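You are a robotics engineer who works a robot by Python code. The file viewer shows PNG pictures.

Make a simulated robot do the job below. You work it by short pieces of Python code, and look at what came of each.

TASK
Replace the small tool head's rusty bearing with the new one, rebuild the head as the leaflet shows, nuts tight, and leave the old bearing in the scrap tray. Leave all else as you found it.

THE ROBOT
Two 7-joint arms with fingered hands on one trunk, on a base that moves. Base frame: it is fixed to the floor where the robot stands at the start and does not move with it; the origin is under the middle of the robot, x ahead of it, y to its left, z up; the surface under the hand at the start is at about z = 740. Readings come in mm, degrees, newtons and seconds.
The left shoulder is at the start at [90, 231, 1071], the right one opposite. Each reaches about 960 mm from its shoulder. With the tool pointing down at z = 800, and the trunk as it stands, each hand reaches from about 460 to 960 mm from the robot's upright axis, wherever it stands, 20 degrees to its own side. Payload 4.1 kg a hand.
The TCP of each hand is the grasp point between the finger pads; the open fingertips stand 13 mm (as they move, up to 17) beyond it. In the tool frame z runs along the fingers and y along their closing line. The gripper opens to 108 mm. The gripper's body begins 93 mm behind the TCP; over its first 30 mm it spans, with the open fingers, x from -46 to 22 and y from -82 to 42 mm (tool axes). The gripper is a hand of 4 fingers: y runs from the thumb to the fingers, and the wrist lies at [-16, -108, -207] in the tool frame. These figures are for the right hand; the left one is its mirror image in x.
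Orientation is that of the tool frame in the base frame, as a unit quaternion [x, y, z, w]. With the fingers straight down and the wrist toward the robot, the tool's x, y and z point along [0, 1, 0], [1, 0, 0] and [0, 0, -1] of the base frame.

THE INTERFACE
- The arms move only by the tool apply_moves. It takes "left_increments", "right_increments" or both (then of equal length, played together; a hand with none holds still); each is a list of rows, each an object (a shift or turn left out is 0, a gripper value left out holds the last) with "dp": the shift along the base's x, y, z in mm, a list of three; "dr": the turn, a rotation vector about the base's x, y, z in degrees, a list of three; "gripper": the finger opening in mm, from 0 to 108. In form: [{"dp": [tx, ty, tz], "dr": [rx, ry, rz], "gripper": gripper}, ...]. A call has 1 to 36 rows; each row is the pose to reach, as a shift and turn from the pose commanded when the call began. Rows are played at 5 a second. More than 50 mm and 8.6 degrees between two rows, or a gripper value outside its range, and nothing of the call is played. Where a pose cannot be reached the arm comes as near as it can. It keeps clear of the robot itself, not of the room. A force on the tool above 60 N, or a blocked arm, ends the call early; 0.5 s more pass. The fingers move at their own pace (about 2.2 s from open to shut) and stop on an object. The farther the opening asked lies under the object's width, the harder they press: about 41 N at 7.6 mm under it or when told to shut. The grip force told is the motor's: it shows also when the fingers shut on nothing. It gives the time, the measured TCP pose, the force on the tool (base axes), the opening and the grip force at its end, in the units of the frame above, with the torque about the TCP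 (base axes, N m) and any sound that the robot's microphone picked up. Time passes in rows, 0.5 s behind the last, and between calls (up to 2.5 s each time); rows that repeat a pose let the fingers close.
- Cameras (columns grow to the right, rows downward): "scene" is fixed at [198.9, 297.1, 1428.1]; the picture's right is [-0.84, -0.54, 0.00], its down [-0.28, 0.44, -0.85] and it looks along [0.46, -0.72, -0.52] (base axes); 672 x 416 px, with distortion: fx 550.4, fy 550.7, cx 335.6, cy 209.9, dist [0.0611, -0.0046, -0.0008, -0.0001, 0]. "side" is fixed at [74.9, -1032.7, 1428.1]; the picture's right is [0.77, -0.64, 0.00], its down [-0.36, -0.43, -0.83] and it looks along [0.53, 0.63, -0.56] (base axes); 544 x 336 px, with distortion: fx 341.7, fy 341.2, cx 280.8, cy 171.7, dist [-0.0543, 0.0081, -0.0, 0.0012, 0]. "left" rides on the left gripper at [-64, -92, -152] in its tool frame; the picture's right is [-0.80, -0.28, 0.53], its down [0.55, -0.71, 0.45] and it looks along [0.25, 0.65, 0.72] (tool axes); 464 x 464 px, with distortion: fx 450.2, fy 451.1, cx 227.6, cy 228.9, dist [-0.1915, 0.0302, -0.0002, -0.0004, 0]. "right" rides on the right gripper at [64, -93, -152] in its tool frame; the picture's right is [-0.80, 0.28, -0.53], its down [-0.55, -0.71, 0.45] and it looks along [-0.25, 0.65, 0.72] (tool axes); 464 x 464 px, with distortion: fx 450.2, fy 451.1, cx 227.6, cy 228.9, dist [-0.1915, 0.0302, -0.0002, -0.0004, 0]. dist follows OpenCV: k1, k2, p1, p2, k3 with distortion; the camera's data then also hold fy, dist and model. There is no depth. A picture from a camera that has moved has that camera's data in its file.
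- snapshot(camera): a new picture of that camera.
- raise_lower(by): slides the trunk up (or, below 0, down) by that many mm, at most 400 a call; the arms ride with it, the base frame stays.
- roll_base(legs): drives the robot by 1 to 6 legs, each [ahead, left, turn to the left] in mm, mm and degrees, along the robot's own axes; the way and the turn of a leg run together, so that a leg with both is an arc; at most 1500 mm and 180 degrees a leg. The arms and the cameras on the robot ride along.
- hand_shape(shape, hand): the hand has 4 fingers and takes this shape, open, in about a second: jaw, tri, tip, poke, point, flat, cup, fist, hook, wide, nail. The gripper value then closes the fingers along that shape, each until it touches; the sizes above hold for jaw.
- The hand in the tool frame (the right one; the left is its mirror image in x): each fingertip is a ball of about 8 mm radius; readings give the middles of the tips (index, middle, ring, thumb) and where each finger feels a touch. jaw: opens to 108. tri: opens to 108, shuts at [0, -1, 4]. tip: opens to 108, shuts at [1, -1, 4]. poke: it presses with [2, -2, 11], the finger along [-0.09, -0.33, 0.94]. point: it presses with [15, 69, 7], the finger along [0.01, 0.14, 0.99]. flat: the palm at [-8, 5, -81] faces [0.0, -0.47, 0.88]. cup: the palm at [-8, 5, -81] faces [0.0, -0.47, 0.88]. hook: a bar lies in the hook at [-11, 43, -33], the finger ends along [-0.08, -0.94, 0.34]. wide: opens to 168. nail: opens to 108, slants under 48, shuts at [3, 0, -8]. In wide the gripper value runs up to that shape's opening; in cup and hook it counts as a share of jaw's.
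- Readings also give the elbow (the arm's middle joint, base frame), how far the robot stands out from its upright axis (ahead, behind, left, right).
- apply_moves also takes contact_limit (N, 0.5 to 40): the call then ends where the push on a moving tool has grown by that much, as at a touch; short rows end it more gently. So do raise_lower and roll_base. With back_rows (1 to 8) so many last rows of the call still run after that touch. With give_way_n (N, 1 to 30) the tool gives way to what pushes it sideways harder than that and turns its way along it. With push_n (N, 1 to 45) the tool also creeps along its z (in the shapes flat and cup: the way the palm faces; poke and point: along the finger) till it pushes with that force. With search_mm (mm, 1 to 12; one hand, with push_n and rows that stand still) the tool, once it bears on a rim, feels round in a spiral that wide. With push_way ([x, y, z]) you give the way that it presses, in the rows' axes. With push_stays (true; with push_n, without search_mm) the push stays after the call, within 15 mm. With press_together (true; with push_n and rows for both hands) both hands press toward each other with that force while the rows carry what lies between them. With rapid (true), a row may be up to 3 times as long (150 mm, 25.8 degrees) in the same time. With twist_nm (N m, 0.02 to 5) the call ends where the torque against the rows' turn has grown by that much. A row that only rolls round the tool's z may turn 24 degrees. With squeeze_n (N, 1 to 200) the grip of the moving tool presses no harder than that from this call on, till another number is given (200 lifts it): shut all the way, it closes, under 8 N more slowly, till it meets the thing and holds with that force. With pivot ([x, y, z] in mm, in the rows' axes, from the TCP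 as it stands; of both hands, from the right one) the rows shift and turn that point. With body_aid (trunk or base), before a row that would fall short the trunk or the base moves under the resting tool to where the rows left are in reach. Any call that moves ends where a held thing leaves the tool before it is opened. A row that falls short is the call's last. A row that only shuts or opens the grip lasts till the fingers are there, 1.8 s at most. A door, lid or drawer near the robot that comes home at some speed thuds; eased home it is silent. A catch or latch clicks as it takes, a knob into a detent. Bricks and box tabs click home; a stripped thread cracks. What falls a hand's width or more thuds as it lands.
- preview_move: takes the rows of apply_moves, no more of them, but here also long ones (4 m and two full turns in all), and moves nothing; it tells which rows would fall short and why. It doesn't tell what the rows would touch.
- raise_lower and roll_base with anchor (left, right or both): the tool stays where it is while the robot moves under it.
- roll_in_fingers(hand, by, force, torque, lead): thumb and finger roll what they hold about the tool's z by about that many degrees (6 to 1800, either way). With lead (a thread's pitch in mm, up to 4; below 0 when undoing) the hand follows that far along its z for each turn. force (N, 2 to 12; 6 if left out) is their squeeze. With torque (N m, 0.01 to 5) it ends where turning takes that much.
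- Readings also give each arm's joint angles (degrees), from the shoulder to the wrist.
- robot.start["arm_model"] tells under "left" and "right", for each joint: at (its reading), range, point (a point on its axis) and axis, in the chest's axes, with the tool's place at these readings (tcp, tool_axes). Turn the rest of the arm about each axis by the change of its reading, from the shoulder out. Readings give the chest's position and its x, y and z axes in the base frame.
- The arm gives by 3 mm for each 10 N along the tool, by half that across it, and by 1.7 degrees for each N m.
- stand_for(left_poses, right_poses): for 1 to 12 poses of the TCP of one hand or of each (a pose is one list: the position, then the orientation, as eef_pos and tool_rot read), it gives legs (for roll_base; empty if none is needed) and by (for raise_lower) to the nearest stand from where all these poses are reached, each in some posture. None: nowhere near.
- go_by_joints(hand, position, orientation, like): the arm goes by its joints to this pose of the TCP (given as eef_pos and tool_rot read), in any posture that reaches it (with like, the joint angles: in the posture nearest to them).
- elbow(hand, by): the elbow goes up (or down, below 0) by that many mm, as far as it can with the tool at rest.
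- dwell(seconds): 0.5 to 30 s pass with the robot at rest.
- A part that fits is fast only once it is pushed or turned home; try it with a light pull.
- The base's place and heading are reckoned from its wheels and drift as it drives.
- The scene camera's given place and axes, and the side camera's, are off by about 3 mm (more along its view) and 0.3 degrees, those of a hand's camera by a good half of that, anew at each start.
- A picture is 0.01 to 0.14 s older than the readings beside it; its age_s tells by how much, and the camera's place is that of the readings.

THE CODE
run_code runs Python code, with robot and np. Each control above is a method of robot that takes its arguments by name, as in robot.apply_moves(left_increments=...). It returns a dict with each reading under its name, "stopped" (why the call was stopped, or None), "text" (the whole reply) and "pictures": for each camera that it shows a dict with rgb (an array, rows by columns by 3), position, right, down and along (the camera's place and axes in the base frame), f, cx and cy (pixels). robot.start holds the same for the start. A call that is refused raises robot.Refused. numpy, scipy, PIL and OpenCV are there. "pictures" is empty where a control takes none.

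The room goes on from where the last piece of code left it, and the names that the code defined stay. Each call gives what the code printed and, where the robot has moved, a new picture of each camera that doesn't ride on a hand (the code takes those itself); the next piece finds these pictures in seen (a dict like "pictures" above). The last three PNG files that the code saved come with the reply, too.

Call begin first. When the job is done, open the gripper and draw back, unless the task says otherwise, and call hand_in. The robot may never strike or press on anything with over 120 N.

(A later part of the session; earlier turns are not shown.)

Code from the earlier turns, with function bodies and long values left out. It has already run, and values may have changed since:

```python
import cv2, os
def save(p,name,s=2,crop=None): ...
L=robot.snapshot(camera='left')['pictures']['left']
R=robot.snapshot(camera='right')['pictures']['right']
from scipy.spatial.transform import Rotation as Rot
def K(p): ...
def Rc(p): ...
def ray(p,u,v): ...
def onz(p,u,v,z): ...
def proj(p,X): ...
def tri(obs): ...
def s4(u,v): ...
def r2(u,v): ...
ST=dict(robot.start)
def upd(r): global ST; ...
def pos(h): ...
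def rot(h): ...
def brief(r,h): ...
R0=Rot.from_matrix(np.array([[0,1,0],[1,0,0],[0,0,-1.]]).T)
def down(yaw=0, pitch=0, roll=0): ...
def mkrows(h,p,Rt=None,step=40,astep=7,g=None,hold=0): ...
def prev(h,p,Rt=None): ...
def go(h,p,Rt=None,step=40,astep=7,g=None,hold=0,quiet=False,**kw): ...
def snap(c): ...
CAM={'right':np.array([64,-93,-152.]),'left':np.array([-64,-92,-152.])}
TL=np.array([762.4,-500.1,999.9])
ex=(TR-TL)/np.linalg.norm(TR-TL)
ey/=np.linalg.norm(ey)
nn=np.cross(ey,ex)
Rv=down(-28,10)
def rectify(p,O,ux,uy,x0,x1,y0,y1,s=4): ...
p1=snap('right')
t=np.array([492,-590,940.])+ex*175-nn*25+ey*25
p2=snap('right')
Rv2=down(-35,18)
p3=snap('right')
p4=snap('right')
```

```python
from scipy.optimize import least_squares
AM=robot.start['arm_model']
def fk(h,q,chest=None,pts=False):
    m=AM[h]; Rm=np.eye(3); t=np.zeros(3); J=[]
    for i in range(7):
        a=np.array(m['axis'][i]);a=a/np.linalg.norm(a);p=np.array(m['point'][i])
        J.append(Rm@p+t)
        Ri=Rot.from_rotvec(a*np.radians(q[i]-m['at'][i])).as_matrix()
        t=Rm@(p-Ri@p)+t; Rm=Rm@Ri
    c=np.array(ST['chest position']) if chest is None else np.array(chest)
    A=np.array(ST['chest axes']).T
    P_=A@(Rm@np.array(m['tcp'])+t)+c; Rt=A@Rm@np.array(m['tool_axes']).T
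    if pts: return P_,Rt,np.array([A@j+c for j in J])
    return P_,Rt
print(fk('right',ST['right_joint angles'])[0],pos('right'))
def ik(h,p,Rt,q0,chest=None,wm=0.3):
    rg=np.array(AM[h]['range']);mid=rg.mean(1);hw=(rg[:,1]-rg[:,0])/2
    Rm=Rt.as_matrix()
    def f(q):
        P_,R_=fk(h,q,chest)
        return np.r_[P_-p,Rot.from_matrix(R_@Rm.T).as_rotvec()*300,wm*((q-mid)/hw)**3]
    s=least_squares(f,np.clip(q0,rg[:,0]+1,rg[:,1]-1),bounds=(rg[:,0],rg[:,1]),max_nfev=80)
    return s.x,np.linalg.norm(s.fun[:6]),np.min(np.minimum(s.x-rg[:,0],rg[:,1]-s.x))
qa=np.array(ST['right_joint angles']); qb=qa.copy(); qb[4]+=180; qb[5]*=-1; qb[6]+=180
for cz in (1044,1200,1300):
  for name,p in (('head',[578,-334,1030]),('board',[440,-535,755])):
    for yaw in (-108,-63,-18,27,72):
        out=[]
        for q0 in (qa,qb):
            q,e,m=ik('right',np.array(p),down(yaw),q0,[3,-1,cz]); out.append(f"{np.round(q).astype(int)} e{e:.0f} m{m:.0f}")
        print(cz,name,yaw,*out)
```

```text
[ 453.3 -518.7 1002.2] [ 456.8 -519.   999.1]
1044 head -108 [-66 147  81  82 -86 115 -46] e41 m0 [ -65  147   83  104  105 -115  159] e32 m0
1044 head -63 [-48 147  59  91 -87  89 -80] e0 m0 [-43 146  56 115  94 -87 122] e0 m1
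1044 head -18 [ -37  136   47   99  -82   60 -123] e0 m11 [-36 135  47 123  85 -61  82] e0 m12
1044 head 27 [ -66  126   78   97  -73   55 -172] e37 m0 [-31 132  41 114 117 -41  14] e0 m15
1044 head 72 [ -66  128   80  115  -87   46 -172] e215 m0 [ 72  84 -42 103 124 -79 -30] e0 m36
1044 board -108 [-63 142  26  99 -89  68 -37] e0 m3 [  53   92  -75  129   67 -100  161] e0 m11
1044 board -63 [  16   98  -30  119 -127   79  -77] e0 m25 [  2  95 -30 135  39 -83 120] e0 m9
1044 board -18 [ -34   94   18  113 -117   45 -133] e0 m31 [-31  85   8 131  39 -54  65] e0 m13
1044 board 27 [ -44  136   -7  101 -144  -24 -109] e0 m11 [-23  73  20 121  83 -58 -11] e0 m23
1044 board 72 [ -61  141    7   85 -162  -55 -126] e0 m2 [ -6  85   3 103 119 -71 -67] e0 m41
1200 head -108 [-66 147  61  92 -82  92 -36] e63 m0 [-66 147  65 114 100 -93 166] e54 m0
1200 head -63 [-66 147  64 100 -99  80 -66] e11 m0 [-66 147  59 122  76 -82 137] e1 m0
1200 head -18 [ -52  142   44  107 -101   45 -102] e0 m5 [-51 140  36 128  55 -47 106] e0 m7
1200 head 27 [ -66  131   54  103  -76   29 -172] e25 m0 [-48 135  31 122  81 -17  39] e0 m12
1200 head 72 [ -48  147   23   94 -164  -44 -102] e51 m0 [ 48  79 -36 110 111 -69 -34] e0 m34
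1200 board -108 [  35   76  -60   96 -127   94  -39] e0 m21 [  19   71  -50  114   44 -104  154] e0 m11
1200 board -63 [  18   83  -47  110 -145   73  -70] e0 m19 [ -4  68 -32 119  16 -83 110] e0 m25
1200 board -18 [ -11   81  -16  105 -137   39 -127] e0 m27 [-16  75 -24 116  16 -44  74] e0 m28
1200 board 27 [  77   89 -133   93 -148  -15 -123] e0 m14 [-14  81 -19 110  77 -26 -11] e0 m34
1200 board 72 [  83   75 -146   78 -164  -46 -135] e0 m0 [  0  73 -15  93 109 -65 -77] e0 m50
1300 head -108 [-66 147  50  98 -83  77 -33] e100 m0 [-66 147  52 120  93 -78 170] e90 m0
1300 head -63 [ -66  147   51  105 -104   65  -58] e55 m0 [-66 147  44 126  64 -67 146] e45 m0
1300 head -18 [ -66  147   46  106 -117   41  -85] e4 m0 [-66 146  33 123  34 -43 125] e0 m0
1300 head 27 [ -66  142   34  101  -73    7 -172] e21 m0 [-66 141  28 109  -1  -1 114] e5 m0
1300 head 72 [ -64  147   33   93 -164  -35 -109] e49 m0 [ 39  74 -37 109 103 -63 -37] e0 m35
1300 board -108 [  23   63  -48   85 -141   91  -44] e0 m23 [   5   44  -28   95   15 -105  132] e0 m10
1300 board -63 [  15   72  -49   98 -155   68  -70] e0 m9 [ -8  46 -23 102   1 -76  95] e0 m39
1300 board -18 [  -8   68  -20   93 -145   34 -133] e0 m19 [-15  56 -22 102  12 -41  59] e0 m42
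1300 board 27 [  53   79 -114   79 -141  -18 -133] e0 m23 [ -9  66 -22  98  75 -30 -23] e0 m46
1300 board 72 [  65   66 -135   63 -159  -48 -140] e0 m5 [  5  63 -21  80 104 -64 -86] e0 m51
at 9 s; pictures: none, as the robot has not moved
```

```python
rng=np.random.default_rng(0)
def multi(h,p,Rt,cz,n=10):
    rg=np.array(AM[h]['range']); best={}
    for k in range(n):
        q0=np.array([rng.uniform(0,100),rng.uniform(40,110),rng.uniform(-70,40),100,0,0,0.])
        q0[4:]=[100,-70,rng.uniform(-90,120)] if k%2 else [-100,70,rng.uniform(-150,-20)]
        q,e,m=ik(h,np.array(p,float),Rt,q0,[3,-1,cz],wm=1)
        if e<2:
            key=(q[5]>0,q[4]>0)
            if key not in best or m>best[key][1]: best[key]=(q,m)
    return best
import time
t0=time.time()
for h,name,p,yaws in (('right','head',[578,-334,1030],(-63,-18,27,72,110)),('right','bear',[705,-228,750],(-18,27,72)),('right','tray',[831,-128,770],(-18,27,72)),('left','head',[578,-334,1030],(-18,-63,-108))):
    for yaw in yaws:
        b=multi(h,p,down(yaw),1100,6)
        for k,(q,m) in b.items():
            _,_,J=fk(h,q,[3,-1,1100],True)
            print(h,name,yaw,np.round(q).astype(int),f'm{m:.0f}','elb',np.round(J[3]),'j5',np.round(J[4]),'j6',np.round(J[5]))
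print(time.time()-t0)
```

```text
right head -63 [ 117   74 -106  104  -97   93  -70] m22 elb [ 304. -490. 1314.] j5 [ 399. -434. 1311.] j6 [ 514. -245. 1237.]
right head -63 [ 115   76 -106  127   82  -95  131] m17 elb [ 296. -502. 1304.] j5 [ 367. -421. 1280.] j6 [ 514. -245. 1237.]
right head -18 [  86   87  -66  111 -104   80 -116] m33 elb [ 252. -566. 1223.] j5 [ 347. -514. 1245.] j6 [ 470. -316. 1237.]
right head -18 [ 76  87 -62 133  68 -84  84] m11 elb [ 248. -575. 1197.] j5 [ 322. -494. 1202.] j6 [ 470. -316. 1237.]
right head 27 [ 57  89 -39 125  88 -65  27] m19 elb [ 216. -594. 1164.] j5 [ 304. -531. 1187.] j6 [ 489. -398. 1237.]
right head 72 [ 62  83 -38 106 120 -75 -31] m38 elb [ 256. -578. 1154.] j5 [ 352. -538. 1191.] j6 [ 560. -442. 1237.]
right head 72 [ 84  87 -82  88 -44  67 119] m48 elb [ 253. -569. 1211.] j5 [ 363. -565. 1213.] j6 [ 560. -442. 1237.]
right head 110 [ 91  77 -92  74 -36  90  82] m25 elb [ 312. -532. 1217.] j5 [ 423. -535. 1217.] j6 [ 630. -430. 1237.]
right head 110 [ 81  77 -59  90 136 -93 -71] m22 elb [ 310. -540. 1192.] j5 [ 411. -511. 1222.] j6 [ 630. -430. 1237.]
right bear -18 [  81   52  -95   86 -126   57  -94] m38 elb [ 418. -434. 1126.] j5 [ 507. -383. 1086.] j6 [ 597. -210.  957.]
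right bear -18 [ 59  52 -76 102  34 -74  92] m41 elb [ 378. -466. 1008.] j5 [ 449. -390.  973.] j6 [ 597. -210.  957.]
right bear 27 [  72   59  -89   78  -94   30 -169] m3 elb [ 382. -484. 1092.] j5 [ 481. -457. 1052.] j6 [ 616. -292.  957.]
right bear 27 [ 40  45 -41  99  47 -63  22] m45 elb [ 324. -466.  912.] j5 [ 418. -407.  911.] j6 [ 616. -292.  957.]
right bear 72 [ 101   37 -145   64 -156  -41 -101] m2 elb [ 456. -325. 1200.] j5 [ 553. -322. 1148.] j6 [ 687. -336.  957.]
right bear 72 [ 54  50 -51  82  94 -61 -40] m54 elb [ 370. -466.  989.] j5 [ 472. -425.  980.] j6 [ 687. -336.  957.]
right tray -18 [  85   29  -96   46 -109   52 -114] m44 elb [ 471. -287. 1101.] j5 [ 576. -260. 1079.] j6 [ 723. -110.  977.]
right tray -18 [ 70  28 -74  66  40 -69  80] m46 elb [ 451. -314. 1008.] j5 [ 539. -254.  981.] j6 [ 723. -110.  977.]
right tray 27 [ 67  34 -66  66  62 -48  23] m57 elb [ 440. -352. 1007.] j5 [ 536. -302.  987.] j6 [ 742. -192.  977.]
left head -18 [ 121   -1  -88   46  -88   66 -122] m22 elb [ 391.   34. 1263.] j5 [ 453.  -56. 1277.] j6 [ 480. -285. 1237.]
left head -18 [117   1 -84  72  78 -71  83] m24 elb [ 406.   50. 1251.] j5 [ 433.  -56. 1243.] j6 [ 480. -285. 1237.]
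left head -63 [107   6 -73  72  85 -57  31] m29 elb [ 441.   97. 1209.] j5 [ 475.   -8. 1217.] j6 [ 543. -230. 1237.]
left head -108 [107  -7 -54  37 108 -77 -42] m16 elb [ 409.   24. 1185.] j5 [ 480.  -57. 1208.] j6 [ 627. -236. 1237.]
10.405556917190552
at 9 s; pictures: none, as the robot has not moved
```

```python
CMD={}
def setcmd(h): CMD[h]=(pos(h),rot(h))
setcmd('left');setcmd('right')
def mkrows(h,p,Rt=None,step=40,astep=7,g=None,hold=0):
    p0,R0_=CMD[h]
    dp=np.array(p,float)-p0
    dr=np.zeros(3) if Rt is None else (Rt*R0_.inv()).as_rotvec(degrees=True)
    n=int(max(1,np.ceil(np.linalg.norm(dp)/step-1e-6),np.ceil(np.linalg.norm(dr)/astep-1e-6)))
    rows=[{'dp':(dp*(i+1)/n).tolist(),'dr':(dr*(i+1)/n).tolist()} for i in range(n)]
    rows+= [dict(rows[-1]) for _ in range(hold)]
    if g is not None:
        for r_ in rows: r_['gripper']=float(g)
    return rows
def go(h,p=None,Rt=None,step=40,astep=7,g=None,hold=0,quiet=False,**kw):
    if p is None: p=CMD[h][0]
    rows=mkrows(h,p,Rt,step,astep,g,hold)
    assert len(rows)<=36,len(rows)
    r=upd(robot.apply_moves(**{h+'_increments':rows},**kw))
    if r['stopped'] or 'push_n' in kw or 'give_way_n' in kw: 
        CMD[h]=(pos(h),CMD[h][1] if (Rt is None and 'give_way_n' not in kw) else rot(h))
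    else: CMD[h]=(np.array(p,float),CMD[h][1] if Rt is None else Rt)
    if not quiet or r['stopped']:
        brief(r,h); print('   err',pos(h)-CMD[h][0],(rot(h)*CMD[h][1].inv()).as_rotvec(degrees=True),'q',np.round(r[h+'_joint angles']).astype(int))
    return r
def gj(h,p,Rt,like=None):
    kw={} if like is None else {'like':[float(x) for x in like]}
    r=upd(robot.go_by_joints(hand=h,position=[float(x) for x in p],orientation=Rt.as_quat().tolist(),**kw)); brief(r,h)
    CMD[h]=(np.array(p,float),Rt); print('   err',pos(h)-CMD[h][0],(rot(h)*CMD[h][1].inv()).as_rotvec(degrees=True),'q',np.round(r[h+'_joint angles']).astype(int),'chest',r['chest position']); return r
go('right',[440,-560,1180],down(-5,0))
r=upd(robot.raise_lower(by=70)); brief(r,'right'); setcmd('left'); setcmd('right')
q,e,m=ik('right',np.array([480,-520,1220.]),down(50),[62,83,-38,106,120,-75,-31],wm=1); print(q,e,m)
gj('right',[480,-520,1220],down(50),q)
```

```text
t=10.7 stop=None pos=[ 439.9 -550.5 1147.9] F=[-0.9  0.  -0.1] T=[0.0, -0.02, 0.02] w=107.8 gf=0.0 | right hand out of reach, approached as far as the arm can: row 5 (row 5: joint 7 at its end (1 is at the shoulder); short by 33.0 mm and 2.0 degrees) / right joints allow a turn about the tool's z of: [130.0, 0.0]
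   err [ -0.1   9.5 -32.1] [ 0.2 -1.7 -0.1] q [ -20  100   60   89  -83   91 -172]
t=12.1 stop=None pos=[ 440.8 -551.7 1216.1] F=[-0.1 -0.4  0. ] T=[0.02, 0.02, -0.06] w=107.8 gf=0.1 | 
[ 71.1 105.9 -36.   91.7 131.6 -90.9 -29.4] 0.0024024076376876345 24.112312630683178
t=18.6 stop=None pos=[ 481.5 -520.  1220.7] F=[0.  0.9 0.1] T=[-0.01, 0.01, 0.0] w=107.9 gf=0.1 | 
   err [1.5 0.  0.7] [ 0.2 -0.1  0.3] q [ 63 106 -27  92 132 -91 -29] chest [4.0, -0.5, 1121.1]
at 19 s; pictures: scene, side
```

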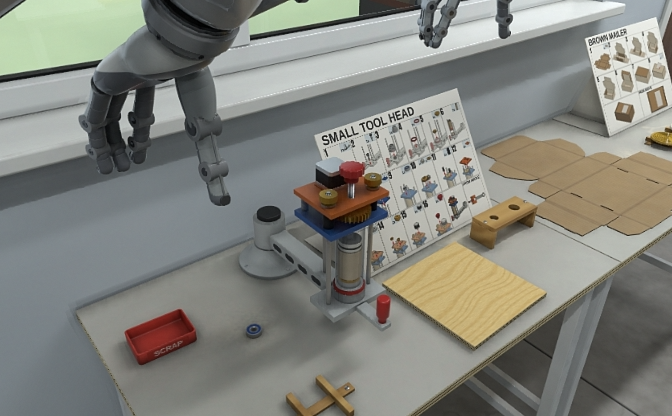

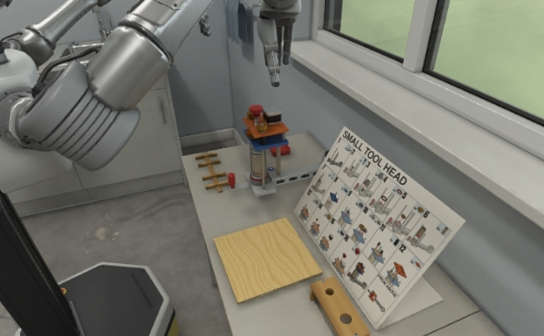

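```python
def shape(s,h='right'):
    r=upd(robot.hand_shape(shape=s,hand=h)); print(s,r[h+'_gripper_width'],r[h+'_fingertips'],r['stopped']); return r
def grip(h,g,n=1,**kw):
    r=upd(robot.apply_moves(**{h+'_increments':[{'gripper':float(g)}]*n},**kw))
    if r['stopped']: print('STOP',r['stopped'])
    ex={k:v for k,v in r.items() if h in k and 'touch' in k}
    print(f"grip->{g}: w={r[h+'_gripper_width']} gf={r[h+'_gripper_force']} F={r[h+'_ft_force']} tips={r[h+'_fingertips']}",ex); return r
go('right',[530,-420,1140],down(72))
ims=[]
for s in ('tri','tip','nail'):
    shape(s)
    for g in (64,40,22):
        grip('right',g,2)
    ims.append(snap('right')['rgb'])
save(np.hstack(ims),'a.png',1)
```

```text
t=19.9 stop=None pos=[ 529.3 -421.9 1141.7] F=[ 0.1  0.5 -0.1] T=[-0.03, 0.02, 0.02] w=107.9 gf=0.1 | right joints allow a turn about the tool's z of: [220.0, -50.0]
   err [-0.7 -1.9  1.7] [-0.1  0.4  0.2] q [ 66  94 -33  99 132 -88 -38]
tri 105.3 [[9.5, 60.6, 4.6], [-10.0, 62.0, 4.7], [-26.9, -8.1, -54.9], [-7.3, -60.7, 2.2]] None
grip->64: w=65.1 gf=0.1 F=[-0.5, -0.2, -0.6] tips=[[9.2, 40.3, 3.5], [-10.3, 39.5, 3.8], [-26.9, -8.6, -59.9], [-4.2, -39.6, 3.4]] {}
grip->40: w=40.9 gf=0.0 F=[0.9, 0.0, -0.1] tips=[[9.4, 27.1, 4.3], [-9.2, 26.4, 4.5], [-27.0, -8.2, -59.1], [-1.7, -28.0, 2.8]] {}
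grip->22: w=19.7 gf=0.0 F=[-0.6, -0.3, -0.2] tips=[[9.3, 16.9, 3.7], [-9.2, 16.4, 4.1], [-27.7, -8.3, -60.3], [-0.1, -16.9, 2.5]] {}
tip 100.2 [[0.7, 59.6, 2.5], [-10.5, -5.3, -45.7], [-26.4, -7.5, -59.7], [-6.4, -61.0, 1.9]] None
grip->64: w=64.2 gf=0.1 F=[-0.1, -0.6, 0.0] tips=[[-0.7, 38.9, 4.0], [-9.5, -4.4, -51.4], [-26.8, -7.9, -60.4], [-4.9, -38.8, 3.4]] {}
grip->40: w=41.3 gf=0.2 F=[0.1, 0.4, 0.2] tips=[[0.3, 26.0, 4.1], [-9.5, -4.4, -51.4], [-26.8, -7.9, -60.4], [-1.3, -29.0, 4.3]] {}
grip->22: w=21.6 gf=0.1 F=[1.1, 0.2, 0.0] tips=[[-0.9, 16.9, 4.7], [-9.5, -4.4, -51.4], [-26.8, -7.9, -60.4], [-1.0, -17.9, 2.6]] {}
nail 100.2 [[0.2, 60.7, 2.8], [-9.5, -4.4, -51.4], [-26.8, -7.9, -60.4], [-7.7, -61.3, 2.1]] None
grip->64: w=64.0 gf=0.0 F=[-0.5, 0.8, 0.5] tips=[[-0.2, 40.2, -0.2], [-9.5, -4.3, -50.3], [-27.1, -8.2, -59.4], [-3.9, -40.4, -1.3]] {}
grip->40: w=39.0 gf=0.1 F=[-0.9, -0.8, 0.1] tips=[[1.3, 26.3, -7.0], [-8.8, -4.4, -50.9], [-28.0, -7.7, -59.5], [-1.5, -28.1, -8.6]] {}
grip->22: w=22.6 gf=0.0 F=[0.1, 0.7, 0.7] tips=[[1.8, 18.7, -7.4], [-8.8, -4.4, -50.9], [-28.0, -7.7, -59.5], [0.0, -19.0, -8.7]] {}
at 37 s; pictures: scene, side, a.png
```

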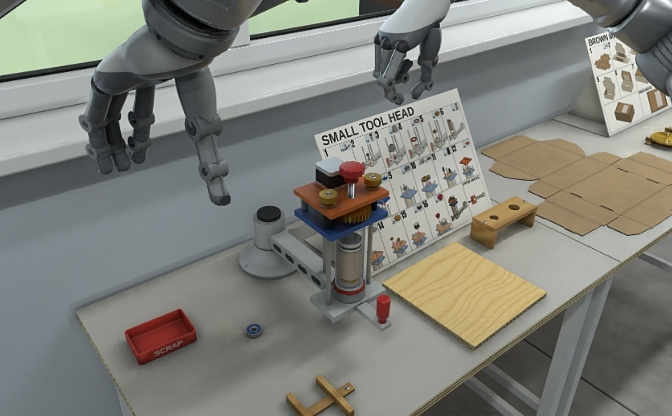

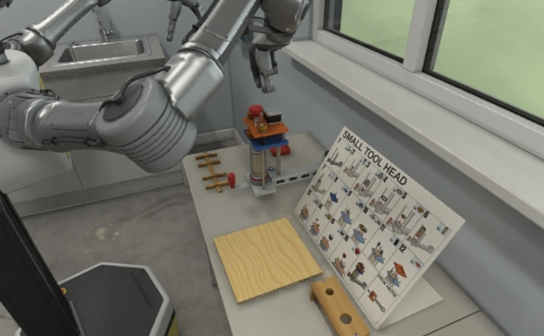

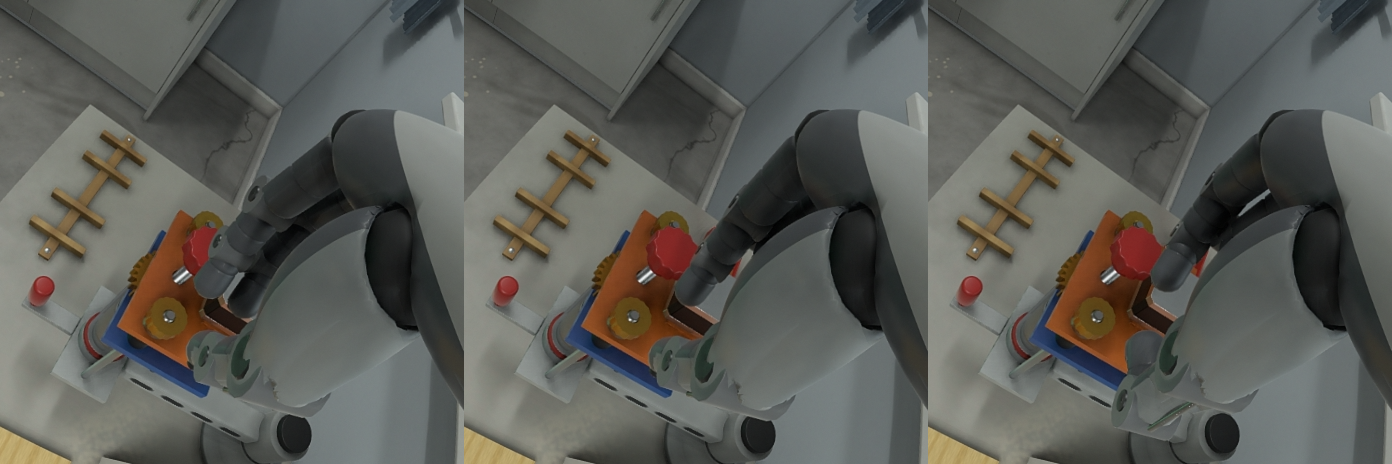

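```python
shape('tip')
def tdir(u,v):
    o,d=ray(R,u,v); return R0.inv().apply(d)
def viewpose(X,Rt,dist,uv=(130,250)):
    cam=np.array(X,float)-Rt.apply(tdir(*uv))*dist; return cam-Rt.apply(CAM['right'])
HC=np.array([590,-338,1010.])
V={}
def snapv(name,h='right'):
    r=upd(robot.dwell(seconds=0.5))
    p=snap(h); p['tp']=pos(h); p['tr']=rot(h); V[name]=p; return p
for nm,yaw in (('h110',105),('h72',72),('h27',27),('h-18',-18),('h-50',-50)):
    Rt=down(yaw); t=viewpose(HC,Rt,290,(125,300)); print(t)
    t[2]=max(t[2],1085)
    go('right',t,Rt); snapv(nm)
save(np.vstack([np.hstack([V[k]['rgb'] for k in ('h110','h72','h27')]),np.hstack([V[k]['rgb'] for k in ('h-18','h-50','h-50')])]),'a.png',1)
```

```text
tip 99.2 [[-0.1, 60.6, 2.3], [-8.8, -4.4, -50.9], [-28.0, -7.7, -59.5], [-7.6, -59.6, 2.1]] None
[ 621.3 -369.4 1113.1]
t=40.1 stop=None pos=[ 619.9 -370.2 1114.3] F=[-0.1  0.3 -0.2] T=[-0.02, -0.04, 0.01] w=100.3 gf=0.0 | right joints allow a turn about the tool's z of: [260.0, -20.0]
   err [-1.4 -0.8  1.2] [-0.   0.1  0.2] q [  78   68  -40   74  127 -109  -64]
[ 599.2 -381.3 1113.1]
t=43.1 stop=None pos=[ 597.9 -382.6 1111.3] F=[ 0.   0.6 -0.7] T=[-0.01, 0.03, -0.02] w=100.3 gf=0.1 | right joints allow a turn about the tool's z of: [230.0, -120.0]
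   err [-1.3 -1.3 -1.8] [ 0.1 -0.1 -0.1] q [ 72  83 -41  94 124 -85 -36]
[ 565.8 -375.1 1113.1]
t=46.6 stop=None pos=[ 566.1 -374.5 1112.4] F=[ 0.3 -0.3  0. ] T=[-0.02, -0.01, 0.0] w=100.3 gf=0.0 | right joints allow a turn about the tool's z of: [170.0, -180.0]
   err [ 0.3  0.6 -0.7] [ 0.1  0.1 -0.1] q [ 69  97 -44 120 101 -66  19]
[ 546.7 -347.2 1113.1]
t=50.2 stop=None pos=[ 546.6 -346.6 1113.3] F=[ 0.4  0.3 -0.4] T=[-0.01, 0.02, -0.01] w=100.3 gf=0.0 | right joints allow a turn about the tool's z of: [120.0, -230.0]
   err [-0.1  0.6  0.2] [ 0.2 -0.1  0.3] q [ 78  92 -50 134  79 -90  80]
[ 548.4 -322.8 1113.1]
t=53.2 stop=None pos=[ 547.  -322.2 1112.8] F=[-1.  -0.1  0. ] T=[-0.01, 0.0, -0.02] w=100.3 gf=0.1 | right joints allow a turn about the tool's z of: [90.0, -270.0]
   err [-1.4  0.6 -0.3] [-0.1 -0.  -0. ] q [  91   80  -63  132   82 -113  117]
at 55 s; pictures: scene, side, a.png
```

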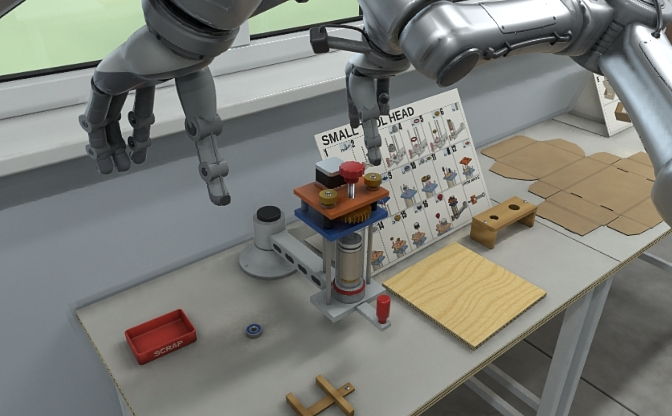

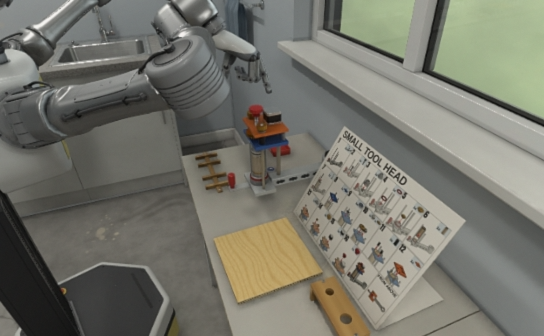

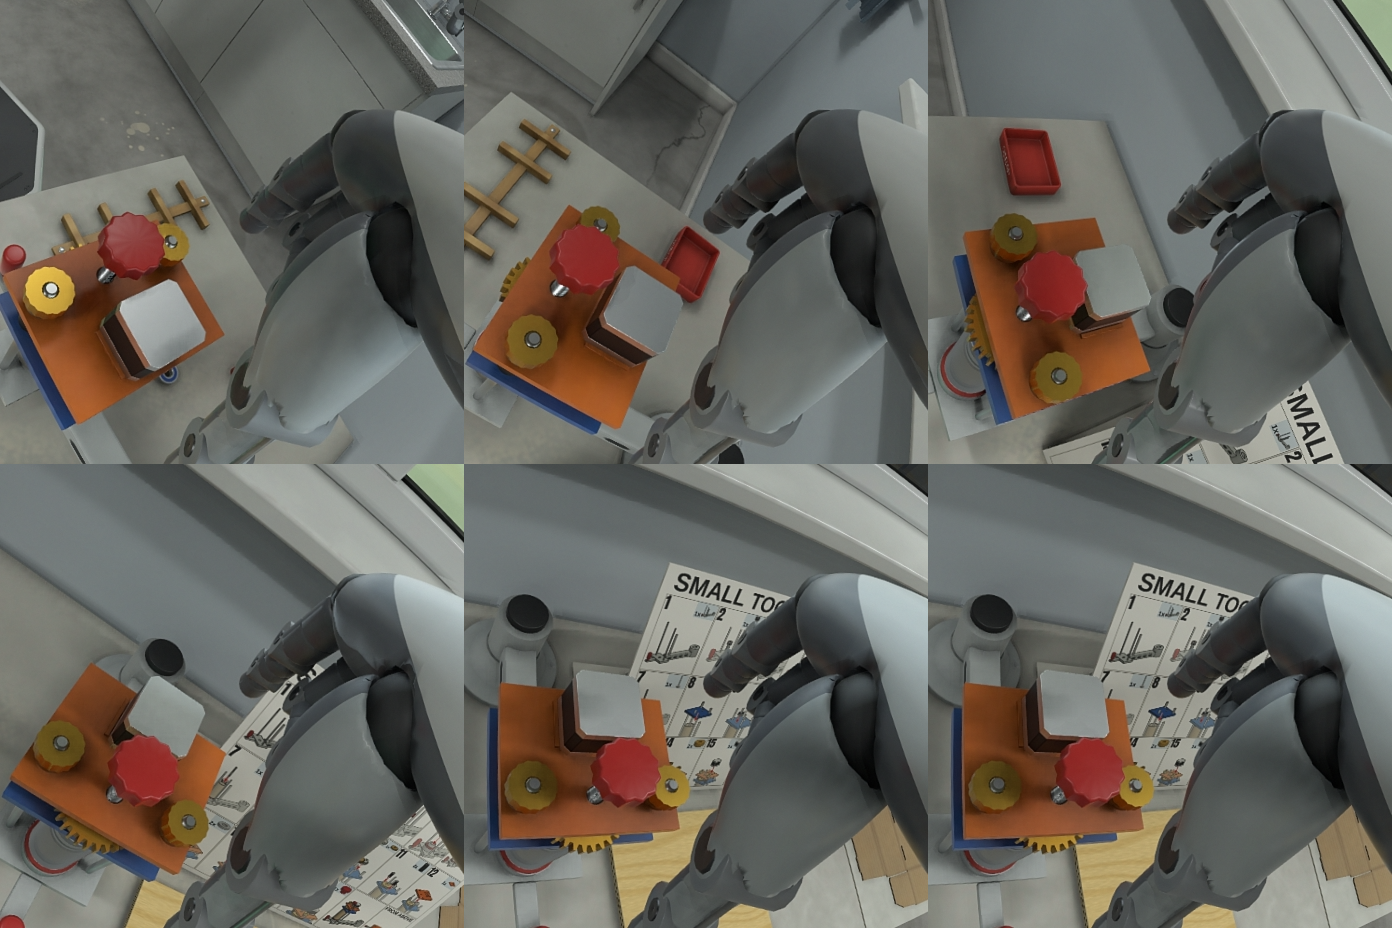

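```python
go('right',[545,-380,1130],down(10))
def crop4(k,x0,y0,w=240,h=260,s=4):
    im=V[k]['rgb'][y0:y0+h,x0:x0+w]; return cv2.resize(np.ascontiguousarray(im),None,fx=s,fy=s,interpolation=cv2.INTER_CUBIC)
save(np.hstack([crop4('h110',0,190,s=3),crop4('h72',0,190,s=3)]),'a.png',1)
save(np.hstack([crop4('h27',0,190,s=3),crop4('h-18',0,190,s=3)]),'b.png',1)
save(crop4('h-50',0,190,s=3),'c.png',1)
```

```text
t=59.0 stop=None pos=[ 544.6 -380.3 1129.7] F=[0.3 0.1 0.4] T=[0.0, -0.01, -0.02] w=100.3 gf=0.1 | right joints allow a turn about the tool's z of: [160.0, -190.0]
   err [-0.4 -0.3 -0.3] [-0.2 -0.1  0.1] q [ 84 102 -60 127  94 -68  41]
at 59 s; pictures: scene, side, a.png, b.png, c.png
```

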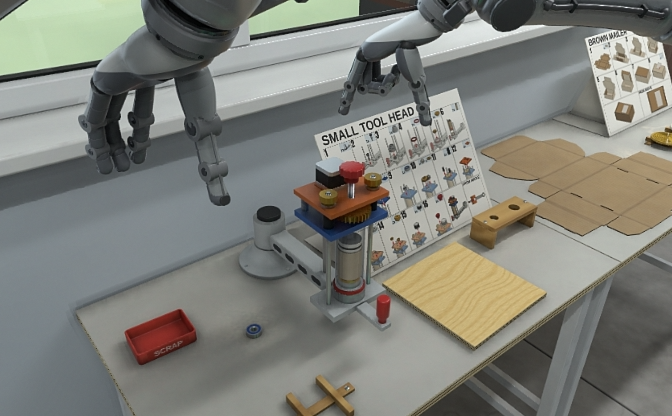

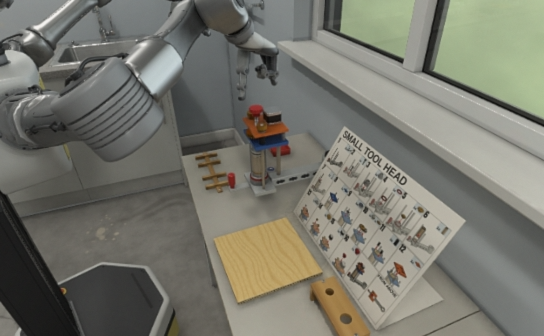

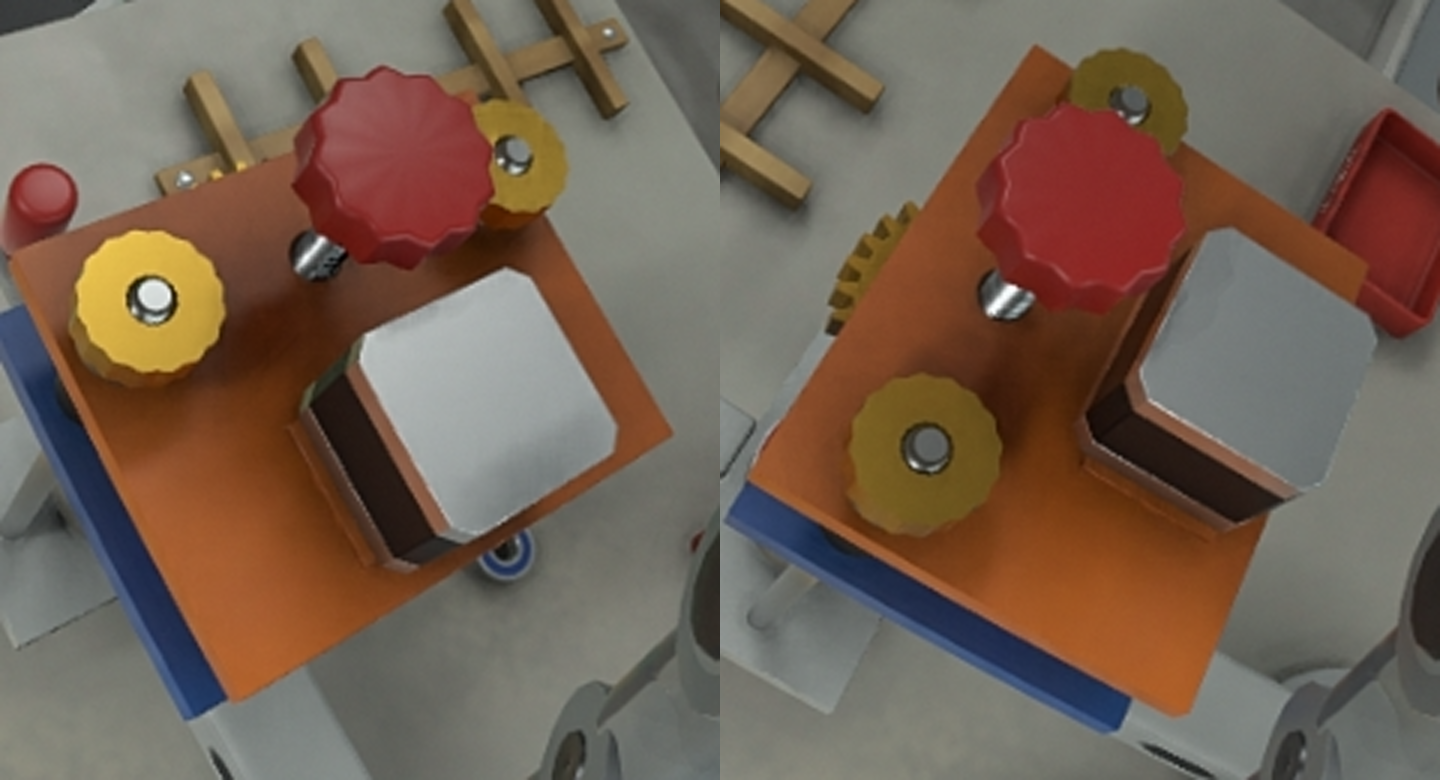

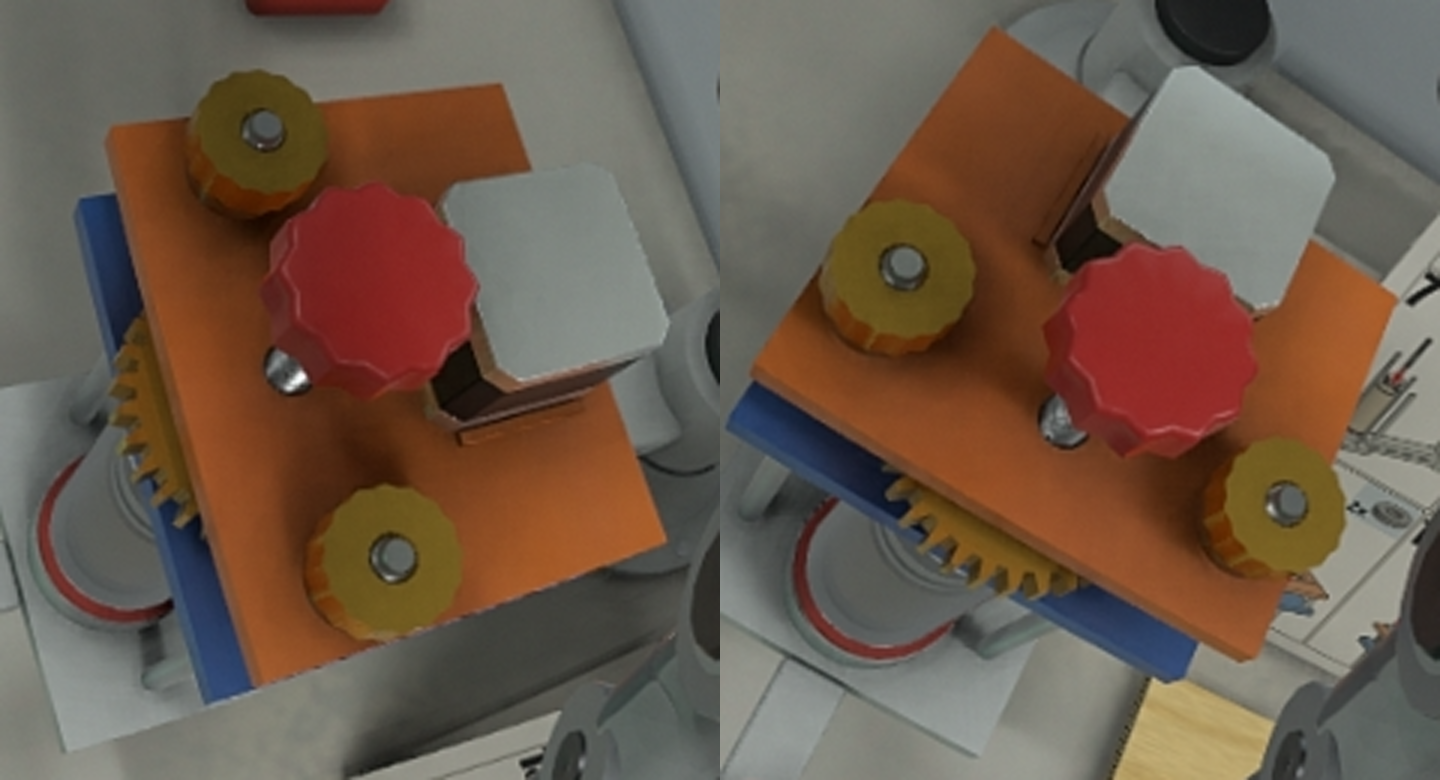

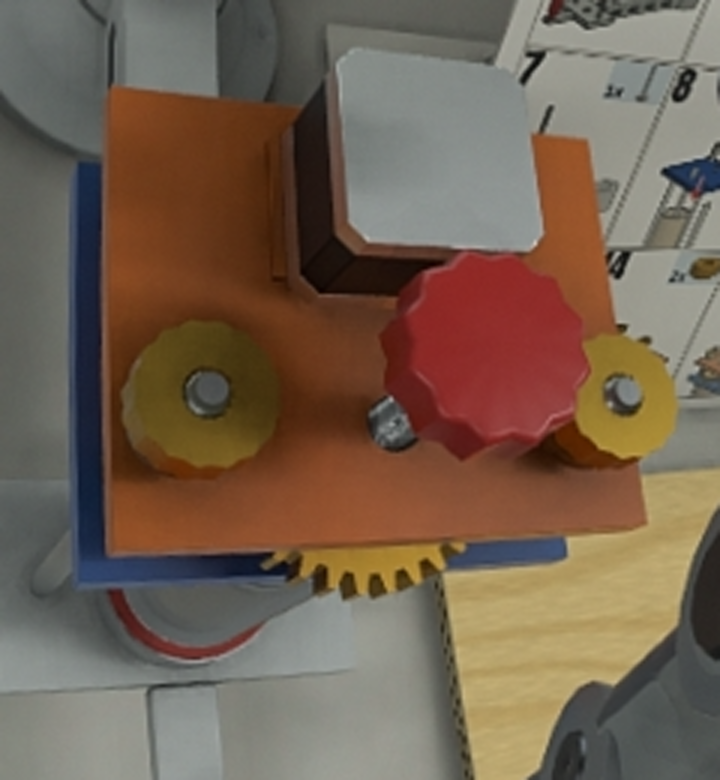

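```python
def c3(u,v,x0=0,y0=190,s=3): return (x0+(u+.5)/s-.5,y0+(v+.5)/s-.5)
OB={'h110':dict(sR=(155,296),sL=(516,153),kn=(401,153),FR=(14,256),BR=(239,701),BL=(673,434)),
'h72':dict(sR=(210,445),sL=(413,101),kn=(371,195),FL=(317,45),BR=(468,714),BL=(648,265)),
'h27':dict(sL=(266,127),sR=(397,556),kn=(378,277),FL=(116,126),BL=(500,83),BR=(666,541),FR=(263,685)),
'h-18':dict(sL=(186,265),sR=(570,500),kn=(442,342),BL=(277,28),BR=(678,299),FR=(536,653),FL=(37,360)),
'h-50':dict(sL=(209,390),sR=(626,392),kn=(494,348),BL=(114,86),BR=(587,139),FR=(647,521),FL=(114,551))}
OBS=[(k,n,*c3(*uv)) for k,d in OB.items() for n,uv in d.items()]
HE={'right':np.zeros(6),'left':np.zeros(6)}
def corr(p,he=None,dv=None,h='right'):
    he=HE[h] if he is None else he
    q=dict(p); tr=p['tr']
    dR=Rot.from_rotvec(tr.apply(np.radians(he[3:]))); P_=np.array(p['position'])+tr.apply(he[:3])
    if dv is not None:
        d2=Rot.from_rotvec(np.radians(dv[3:])); P_=p['tp']+d2.apply(P_-p['tp'])+dv[:3]; dR=d2*dR
    q['position']=P_
    for k in('right','down','along'): q[k]=dR.apply(np.array(p[k],float))
    return q
def bundle(OBS,h='right'):
    names=sorted({o[1] for o in OBS}); views=sorted({o[0] for o in OBS})
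    X0=np.array([tri([(V[k],u,v) for k,n_,u,v in OBS if n_==n])[0] for n in names])
    def f(x):
        he=x[:6];dv=x[6:6+6*len(views)].reshape(-1,6);X=x[6+6*len(views):].reshape(-1,3)
        cs={k:corr(V[k],he,dv[i]) for i,k in enumerate(views)}
        r=[(proj(cs[k],X[names.index(n)])[0]-(u,v))/0.5 for k,n,u,v in OBS]
        return np.r_[np.ravel(r),he[:3]/1.7,he[3:]/0.17,(dv[:,:3]/0.3).ravel(),(dv[:,3:]/0.08).ravel()]
    s=least_squares(f,np.r_[np.zeros(6+6*len(views)),X0.ravel()])
    x=s.x; np.set_printoptions(precision=2)
    cov=np.linalg.inv(s.jac.T@s.jac)
    print('he',x[:6],'sd',np.sqrt(np.diag(cov))[:6],'rms px',np.sqrt(np.mean(s.fun[:2*len(OBS)]**2))*.5)
    print(x[6:6+6*len(views)].reshape(-1,6)); np.set_printoptions(precision=1)
    X=x[6+6*len(views):].reshape(-1,3)
    for n,a,b in zip(names,X,X0): print(n,a,'raw',b)
    return x[:6],dict(zip(names,X))
he,PT=bundle(OBS)
for k in V: 
    p=V[k]; print(k,p['tr'].inv().apply(p['position']-p['tp']),p['tr'].inv().apply(p['along'])*100)
```

```text
he [-0.49 -0.06  0.05  0.13  0.08  0.01] sd [0.77 1.63 1.7  0.14 0.11 0.17] rms px 0.42482955125610256
[[ 0.61 -0.15  0.63 -0.03 -0.09  0.01]
 [-0.71  0.13 -0.41  0.07  0.08 -0.07]
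 [ 0.3  -0.25 -0.19 -0.04 -0.01  0.03]
 [ 0.35  0.32  0.2   0.02 -0.06  0.02]
 [-0.54 -0.05 -0.23 -0.02  0.05  0.02]]
BL [ 656.3 -303.5 1006.5] raw [ 655.9 -303.3 1008. ]
BR [ 619.7 -413.2 1005.4] raw [ 619.5 -412.6 1007. ]
FL [ 566.4 -272.7 1005.2] raw [ 566.7 -272.8 1006.2]
FR [ 529.4 -382.5 1004.5] raw [ 529.6 -382.2 1006.1]
kn [ 570.  -334.7 1056.1] raw [ 569.9 -334.5 1057.2]
sL [ 584.6 -293.3 1026.7] raw [ 584.5 -293.2 1028.1]
sR [ 556.3 -376.7 1027.2] raw [ 556.4 -376.3 1028.5]
h110 [  62.9  -92.7 -151.3] [-24.9  64.9  71.9]
h72 [  63.6  -91.6 -153.4] [-25.   64.8  72. ]
h27 [  64.3  -94.  -151. ] [-25.   64.9  71.8]
h-18 [  64.4  -93.7 -149.9] [-25.   64.9  71.8]
h-50 [  65.6  -91.9 -151.3] [-24.7  65.3  71.6]
at 59 s; pictures: none, as the robot has not moved
```

```python
np.set_printoptions(precision=2)
for nm,yaw in (('h110',105),('h72',72),('h27',27),('h-18',-18),('h-50',-50)):
    Rt=down(yaw); t=viewpose(HC,Rt,290,(125,300)); p=V[nm]
    print(nm,'cam-cmd',p['position']-Rt.apply(CAM['right'])-t,'read-cmd',p['tp']-t,'axes',Rt.inv().apply(p['along'])*100,Rt.inv().apply(p['right'])*100)
for i in range(3):
    r=upd(robot.dwell(seconds=0.5)); p=snap('right'); print(pos('right'),ST['right_tool_rot'],p['position'],p['position']-CMD['right'][1].apply(CAM['right']),CMD['right'][0],ST['right_joint angles'],ST['chest position'],ST['robot x, y, heading'])
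np.set_printoptions(precision=1)
```

```text
h110 cam-cmd [-0.53 -0.55  0.79] read-cmd [-1.58 -1.34  1.29] axes [-24.77  64.78  72.04] [-79.92  28.37 -53.  ]
h72 cam-cmd [-0.75 -0.29 -0.81] read-cmd [-1.25 -1.16 -1.91] axes [-25.09  64.96  71.76] [-79.7   28.22 -53.41]
h27 cam-cmd [-0.41  0.41 -1.31] read-cmd [ 0.27  0.62 -0.61] axes [-24.86  64.75  72.04] [-79.8   28.46 -53.12]
h-18 cam-cmd [-1.19  0.25 -1.71] read-cmd [-0.06  0.45  0.19] axes [-24.45  65.06  71.89] [-79.77  28.66 -53.07]
h-50 cam-cmd [ 0.45  0.32 -1.11] read-cmd [-1.5   0.1  -0.41] axes [-24.73  65.27  71.63] [-79.65  28.41 -53.37]
[ 544.6 -380.2 1129.5] [0.644, 0.765, 0.0, 0.001] [ 442.7 -333.7 1280.1] [ 545.4  -380.58 1128.1 ] [ 545. -380. 1130.] [84.3, 101.9, -59.7, 127.2, 93.4, -68.2, 41.0] [4.9, -2.2, 1117.3] [-0.1, 0.3, 0.1]
[ 544.6 -380.2 1129.5] [0.644, 0.765, 0.0, 0.001] [ 442.7 -333.7 1280.1] [ 545.4  -380.58 1128.1 ] [ 545. -380. 1130.] [84.3, 101.9, -59.7, 127.2, 93.4, -68.2, 41.0] [4.9, -2.2, 1117.3] [-0.1, 0.3, 0.1]
[ 544.6 -380.2 1129.6] [0.644, 0.765, 0.0, 0.001] [ 442.7 -333.7 1280.1] [ 545.4  -380.58 1128.1 ] [ 545. -380. 1130.] [84.3, 101.9, -59.7, 127.2, 93.4, -68.2, 41.0] [4.9, -2.2, 1117.3] [-0.1, 0.3, 0.1]
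at 65 s; pictures: scene, side
```

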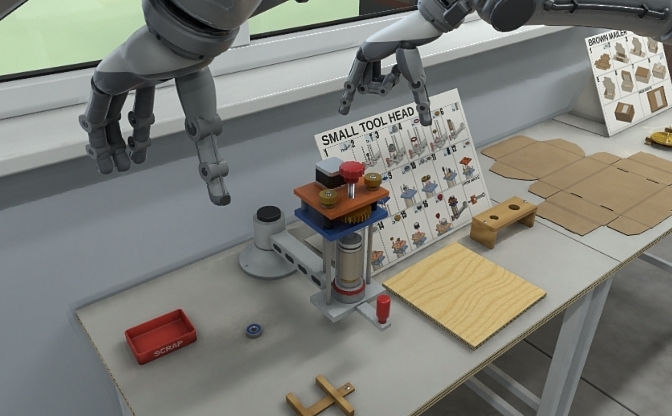

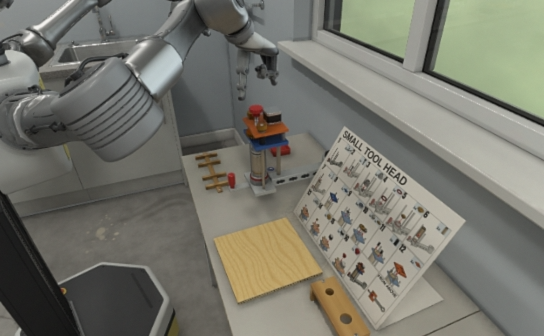

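```python
CAX={'right':np.array([[-79.77,28.42,-53.2],[0,0,0],[-24.78,64.96,71.87]])/100}
a=CAX['right']; a[2]/=np.linalg.norm(a[2]); a[0]-=a[2]*(a[0]@a[2]); a[0]/=np.linalg.norm(a[0]); a[1]=np.cross(a[2],a[0]); print(a*100)
def camfrom(p,tp,tr,h='right'):
    q=dict(p); q['tp']=np.array(tp,float);q['tr']=tr;q['position']=q['tp']+tr.apply(CAM[h])
    q['right'],q['down'],q['along']=tr.apply(CAX[h]); return q
Vold=dict(V)
for nm,yaw in (('h110',105),('h72',72),('h27',27),('h-18',-18),('h-50',-50)):
    Rt=down(yaw); t=viewpose(HC,Rt,290,(125,300)); V[nm]=camfrom(Vold[nm],t,Rt)
he2,PT2=bundle(OBS)
```

```text
[[-79.8  28.4 -53.2]
 [-55.  -70.5  44.8]
 [-24.8  65.   71.9]]
he [-0.15  0.07  0.01  0.01  0.07  0.  ] sd [0.77 1.63 1.7  0.14 0.11 0.17] rms px 0.4076407967365409
[[ 0.07  0.31  0.2   0.02 -0.02  0.07]
 [-0.19 -0.38 -0.11 -0.01  0.01 -0.06]
 [ 0.17 -0.11  0.09 -0.02  0.01  0.  ]
 [-0.06  0.22 -0.11 -0.    0.01  0.01]
 [ 0.01 -0.04 -0.07  0.   -0.01 -0.02]]
BL [ 655.5 -303.5 1010. ] raw [ 655.5 -303.6 1010.2]
BR [ 619.2 -412.2 1009. ] raw [ 619.2 -412.3 1009.3]
FL [ 566.5 -272.8 1008.4] raw [ 566.6 -273.  1008.3]
FR [ 529.9 -381.9 1007.4] raw [ 529.9 -382.1 1007.7]
kn [ 570.1 -334.5 1058.7] raw [ 570.1 -334.6 1058.8]
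sL [ 584.6 -293.3 1029.7] raw [ 584.6 -293.4 1029.8]
sR [ 556.5 -376.2 1030. ] raw [ 556.6 -376.3 1030.2]
at 65 s; pictures: none, as the robot has not moved
```

```python
CAX['left']=CAX['right']*np.array([[1,-1,-1],[-1,1,1],[-1,1,1]]); print(CAX['left']*100)
def tdirL(u,v):
    o,d=ray(L,u,v); return R0.inv().apply(d)
def viewposeL(X,Rt,dist,uv=(350,230)):
    cam=np.array(X,float)-Rt.apply(tdirL(*uv))*dist; return cam-Rt.apply(CAM['left'])
HS=np.array([570,-334.5,1020.])
for yaw in (-40,-55,-70):
  for pit in (30,40):
    Rt=down(yaw,pit); t=viewposeL(HS,Rt,300); 
    b=multi('left',t,Rt,1117,4)
    q,e,m=ik('left',t,Rt,ST['left_joint angles'],wm=1)
    print(yaw,pit,t,'cam',t+Rt.apply(CAM['left']),'cur',np.round(q),round(e),round(m),[(np.round(q),round(m)) for q,m in b.values()])
```

```text
[[-79.8 -28.4  53.2]
 [ 55.  -70.5  44.8]
 [ 24.8  65.   71.9]]
-40 30 [ 519.4 -220.2 1069.1] cam [ 359.  -169.2 1154.7] cur [ 114.   29.  -81.  110. -137.   60.  -88.] 0 27 [(array([ 114.,   28.,  -81.,  110., -137.,   59.,  -88.]), 27), (array([ 94.,  25., -78., 123.,  24., -74.,  91.]), 21)]
-40 40 [ 514.2 -215.9 1048.8] cam [ 344.2 -156.8 1106.1] cur [ 110.   27.  -83.  119. -156.   69.  -77.] 0 8 [(array([ 110.,   27.,  -83.,  119., -156.,   69.,  -77.]), 8), (array([ 75.,  18., -72., 124.,   3., -79.,  80.]), 20)]
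-55 30 [ 550.7 -211.  1069.1] cam [ 409.  -120.2 1154.7] cur [ 105.   35.  -78.  104. -130.   38. -114.] 0 34 [(array([ 103.,   35.,  -76.,  103., -129.,   39., -116.]), 35), (array([ 83.,  29., -69., 118.,  30., -55.,  68.]), 26)]
-55 40 [ 546.8 -205.4 1048.8] cam [ 397.9 -104.4 1106.1] cur [  83.   32.  -60.  112. -148.   47. -119.] 0 16 [(array([  83.,   32.,  -60.,  112., -148.,   47., -119.]), 16), (array([ 73.,  28., -69., 120.,  11., -52.,  71.]), 24)]
-70 30 [ 583.3 -210.2 1069.1] cam [ 469.9  -85.8 1154.7] cur [  93.   35.  -73.   89.  -90.   25. -172.] 1 0 [(array([  93.,   34.,  -73.,   89.,  -90.,   25., -172.]), 0), (array([ 78.,  28., -59., 110.,  53., -44.,  35.]), 34)]
-70 40 [ 581.  -203.8 1048.8] cam [ 463.3  -67.7 1106.1] cur [  98.   38.  -83.   96. -127.    8. -130.] 0 37 [(array([  98.,   38.,  -83.,   96., -126.,    8., -130.]), 38), (array([ 72.,  31., -65., 112.,  34., -30.,  47.]), 32)]
at 65 s; pictures: none, as the robot has not moved
```

```python
go('right',[545,-420,1140],down(60))
shape('fist','left')
setcmd('left')
RL=down(-42,33); tL=viewposeL(HS,RL,305,(345,230)); print(tL)
go('left',[520,-120,1170],RL)
go('left',tL,RL,step=30)
def snapv(name,h='right',dw=True):
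    if dw: upd(robot.dwell(seconds=0.5))
    p=snap(h); p0=p; p=camfrom(p,*CMD[h],h); p['pos_given']=p0['position']; V[name]=p; return p
p=snapv('L1','left'); save(p,'l.png',2); save(p,'a.png',5,(224,120,464,360))
print(p['position'],p['pos_given'])
```

```text
t=69.1 stop=None pos=[ 545.8 -419.6 1139.2] F=[ 0.3  0.1 -0.4] T=[0.0, -0.01, -0.03] w=100.3 gf=0.1 | right joints allow a turn about the tool's z of: [210.0, -60.0]
   err [ 0.8  0.4 -0.8] [ 0.1 -0.1  0.2] q [ 81  98 -54 102 130 -77 -31]
fist 0.0 [[-9.6, 18.2, -16.7], [9.1, -7.6, -59.0], [26.6, -11.7, -64.9], [-9.9, 24.8, -30.1]] None
[ 515.8 -215.6 1063.4]
t=74.0 stop=None pos=[ 519.  -117.4 1170.2] F=[ 0.  -0.2  0.4] T=[-0.04, 0.0, 0.0] w=0.0 gf=0.0 | left joints allow a turn about the tool's z of: [30.0, -310.0]
   err [-1.   2.6  0.2] [-0.3 -0.1 -0. ] q [ 100   45  -55  119 -125   65 -114]
t=75.8 stop=None pos=[ 515.6 -213.7 1066.5] F=[-0.1  0.4 -0.2] T=[-0.03, 0.04, 0.03] w=0.0 gf=0.0 | left joints allow a turn about the tool's z of: [40.0, -340.0]
   err [-0.2  1.9  3.1] [-0.2 -0.1  0.1] q [  96   28  -64  115 -145   70 -104]
[ 354.1 -156.1 1140.8] [ 352.5 -153.5 1141.9]
at 77 s; pictures: scene, side, l.png, a.png
```

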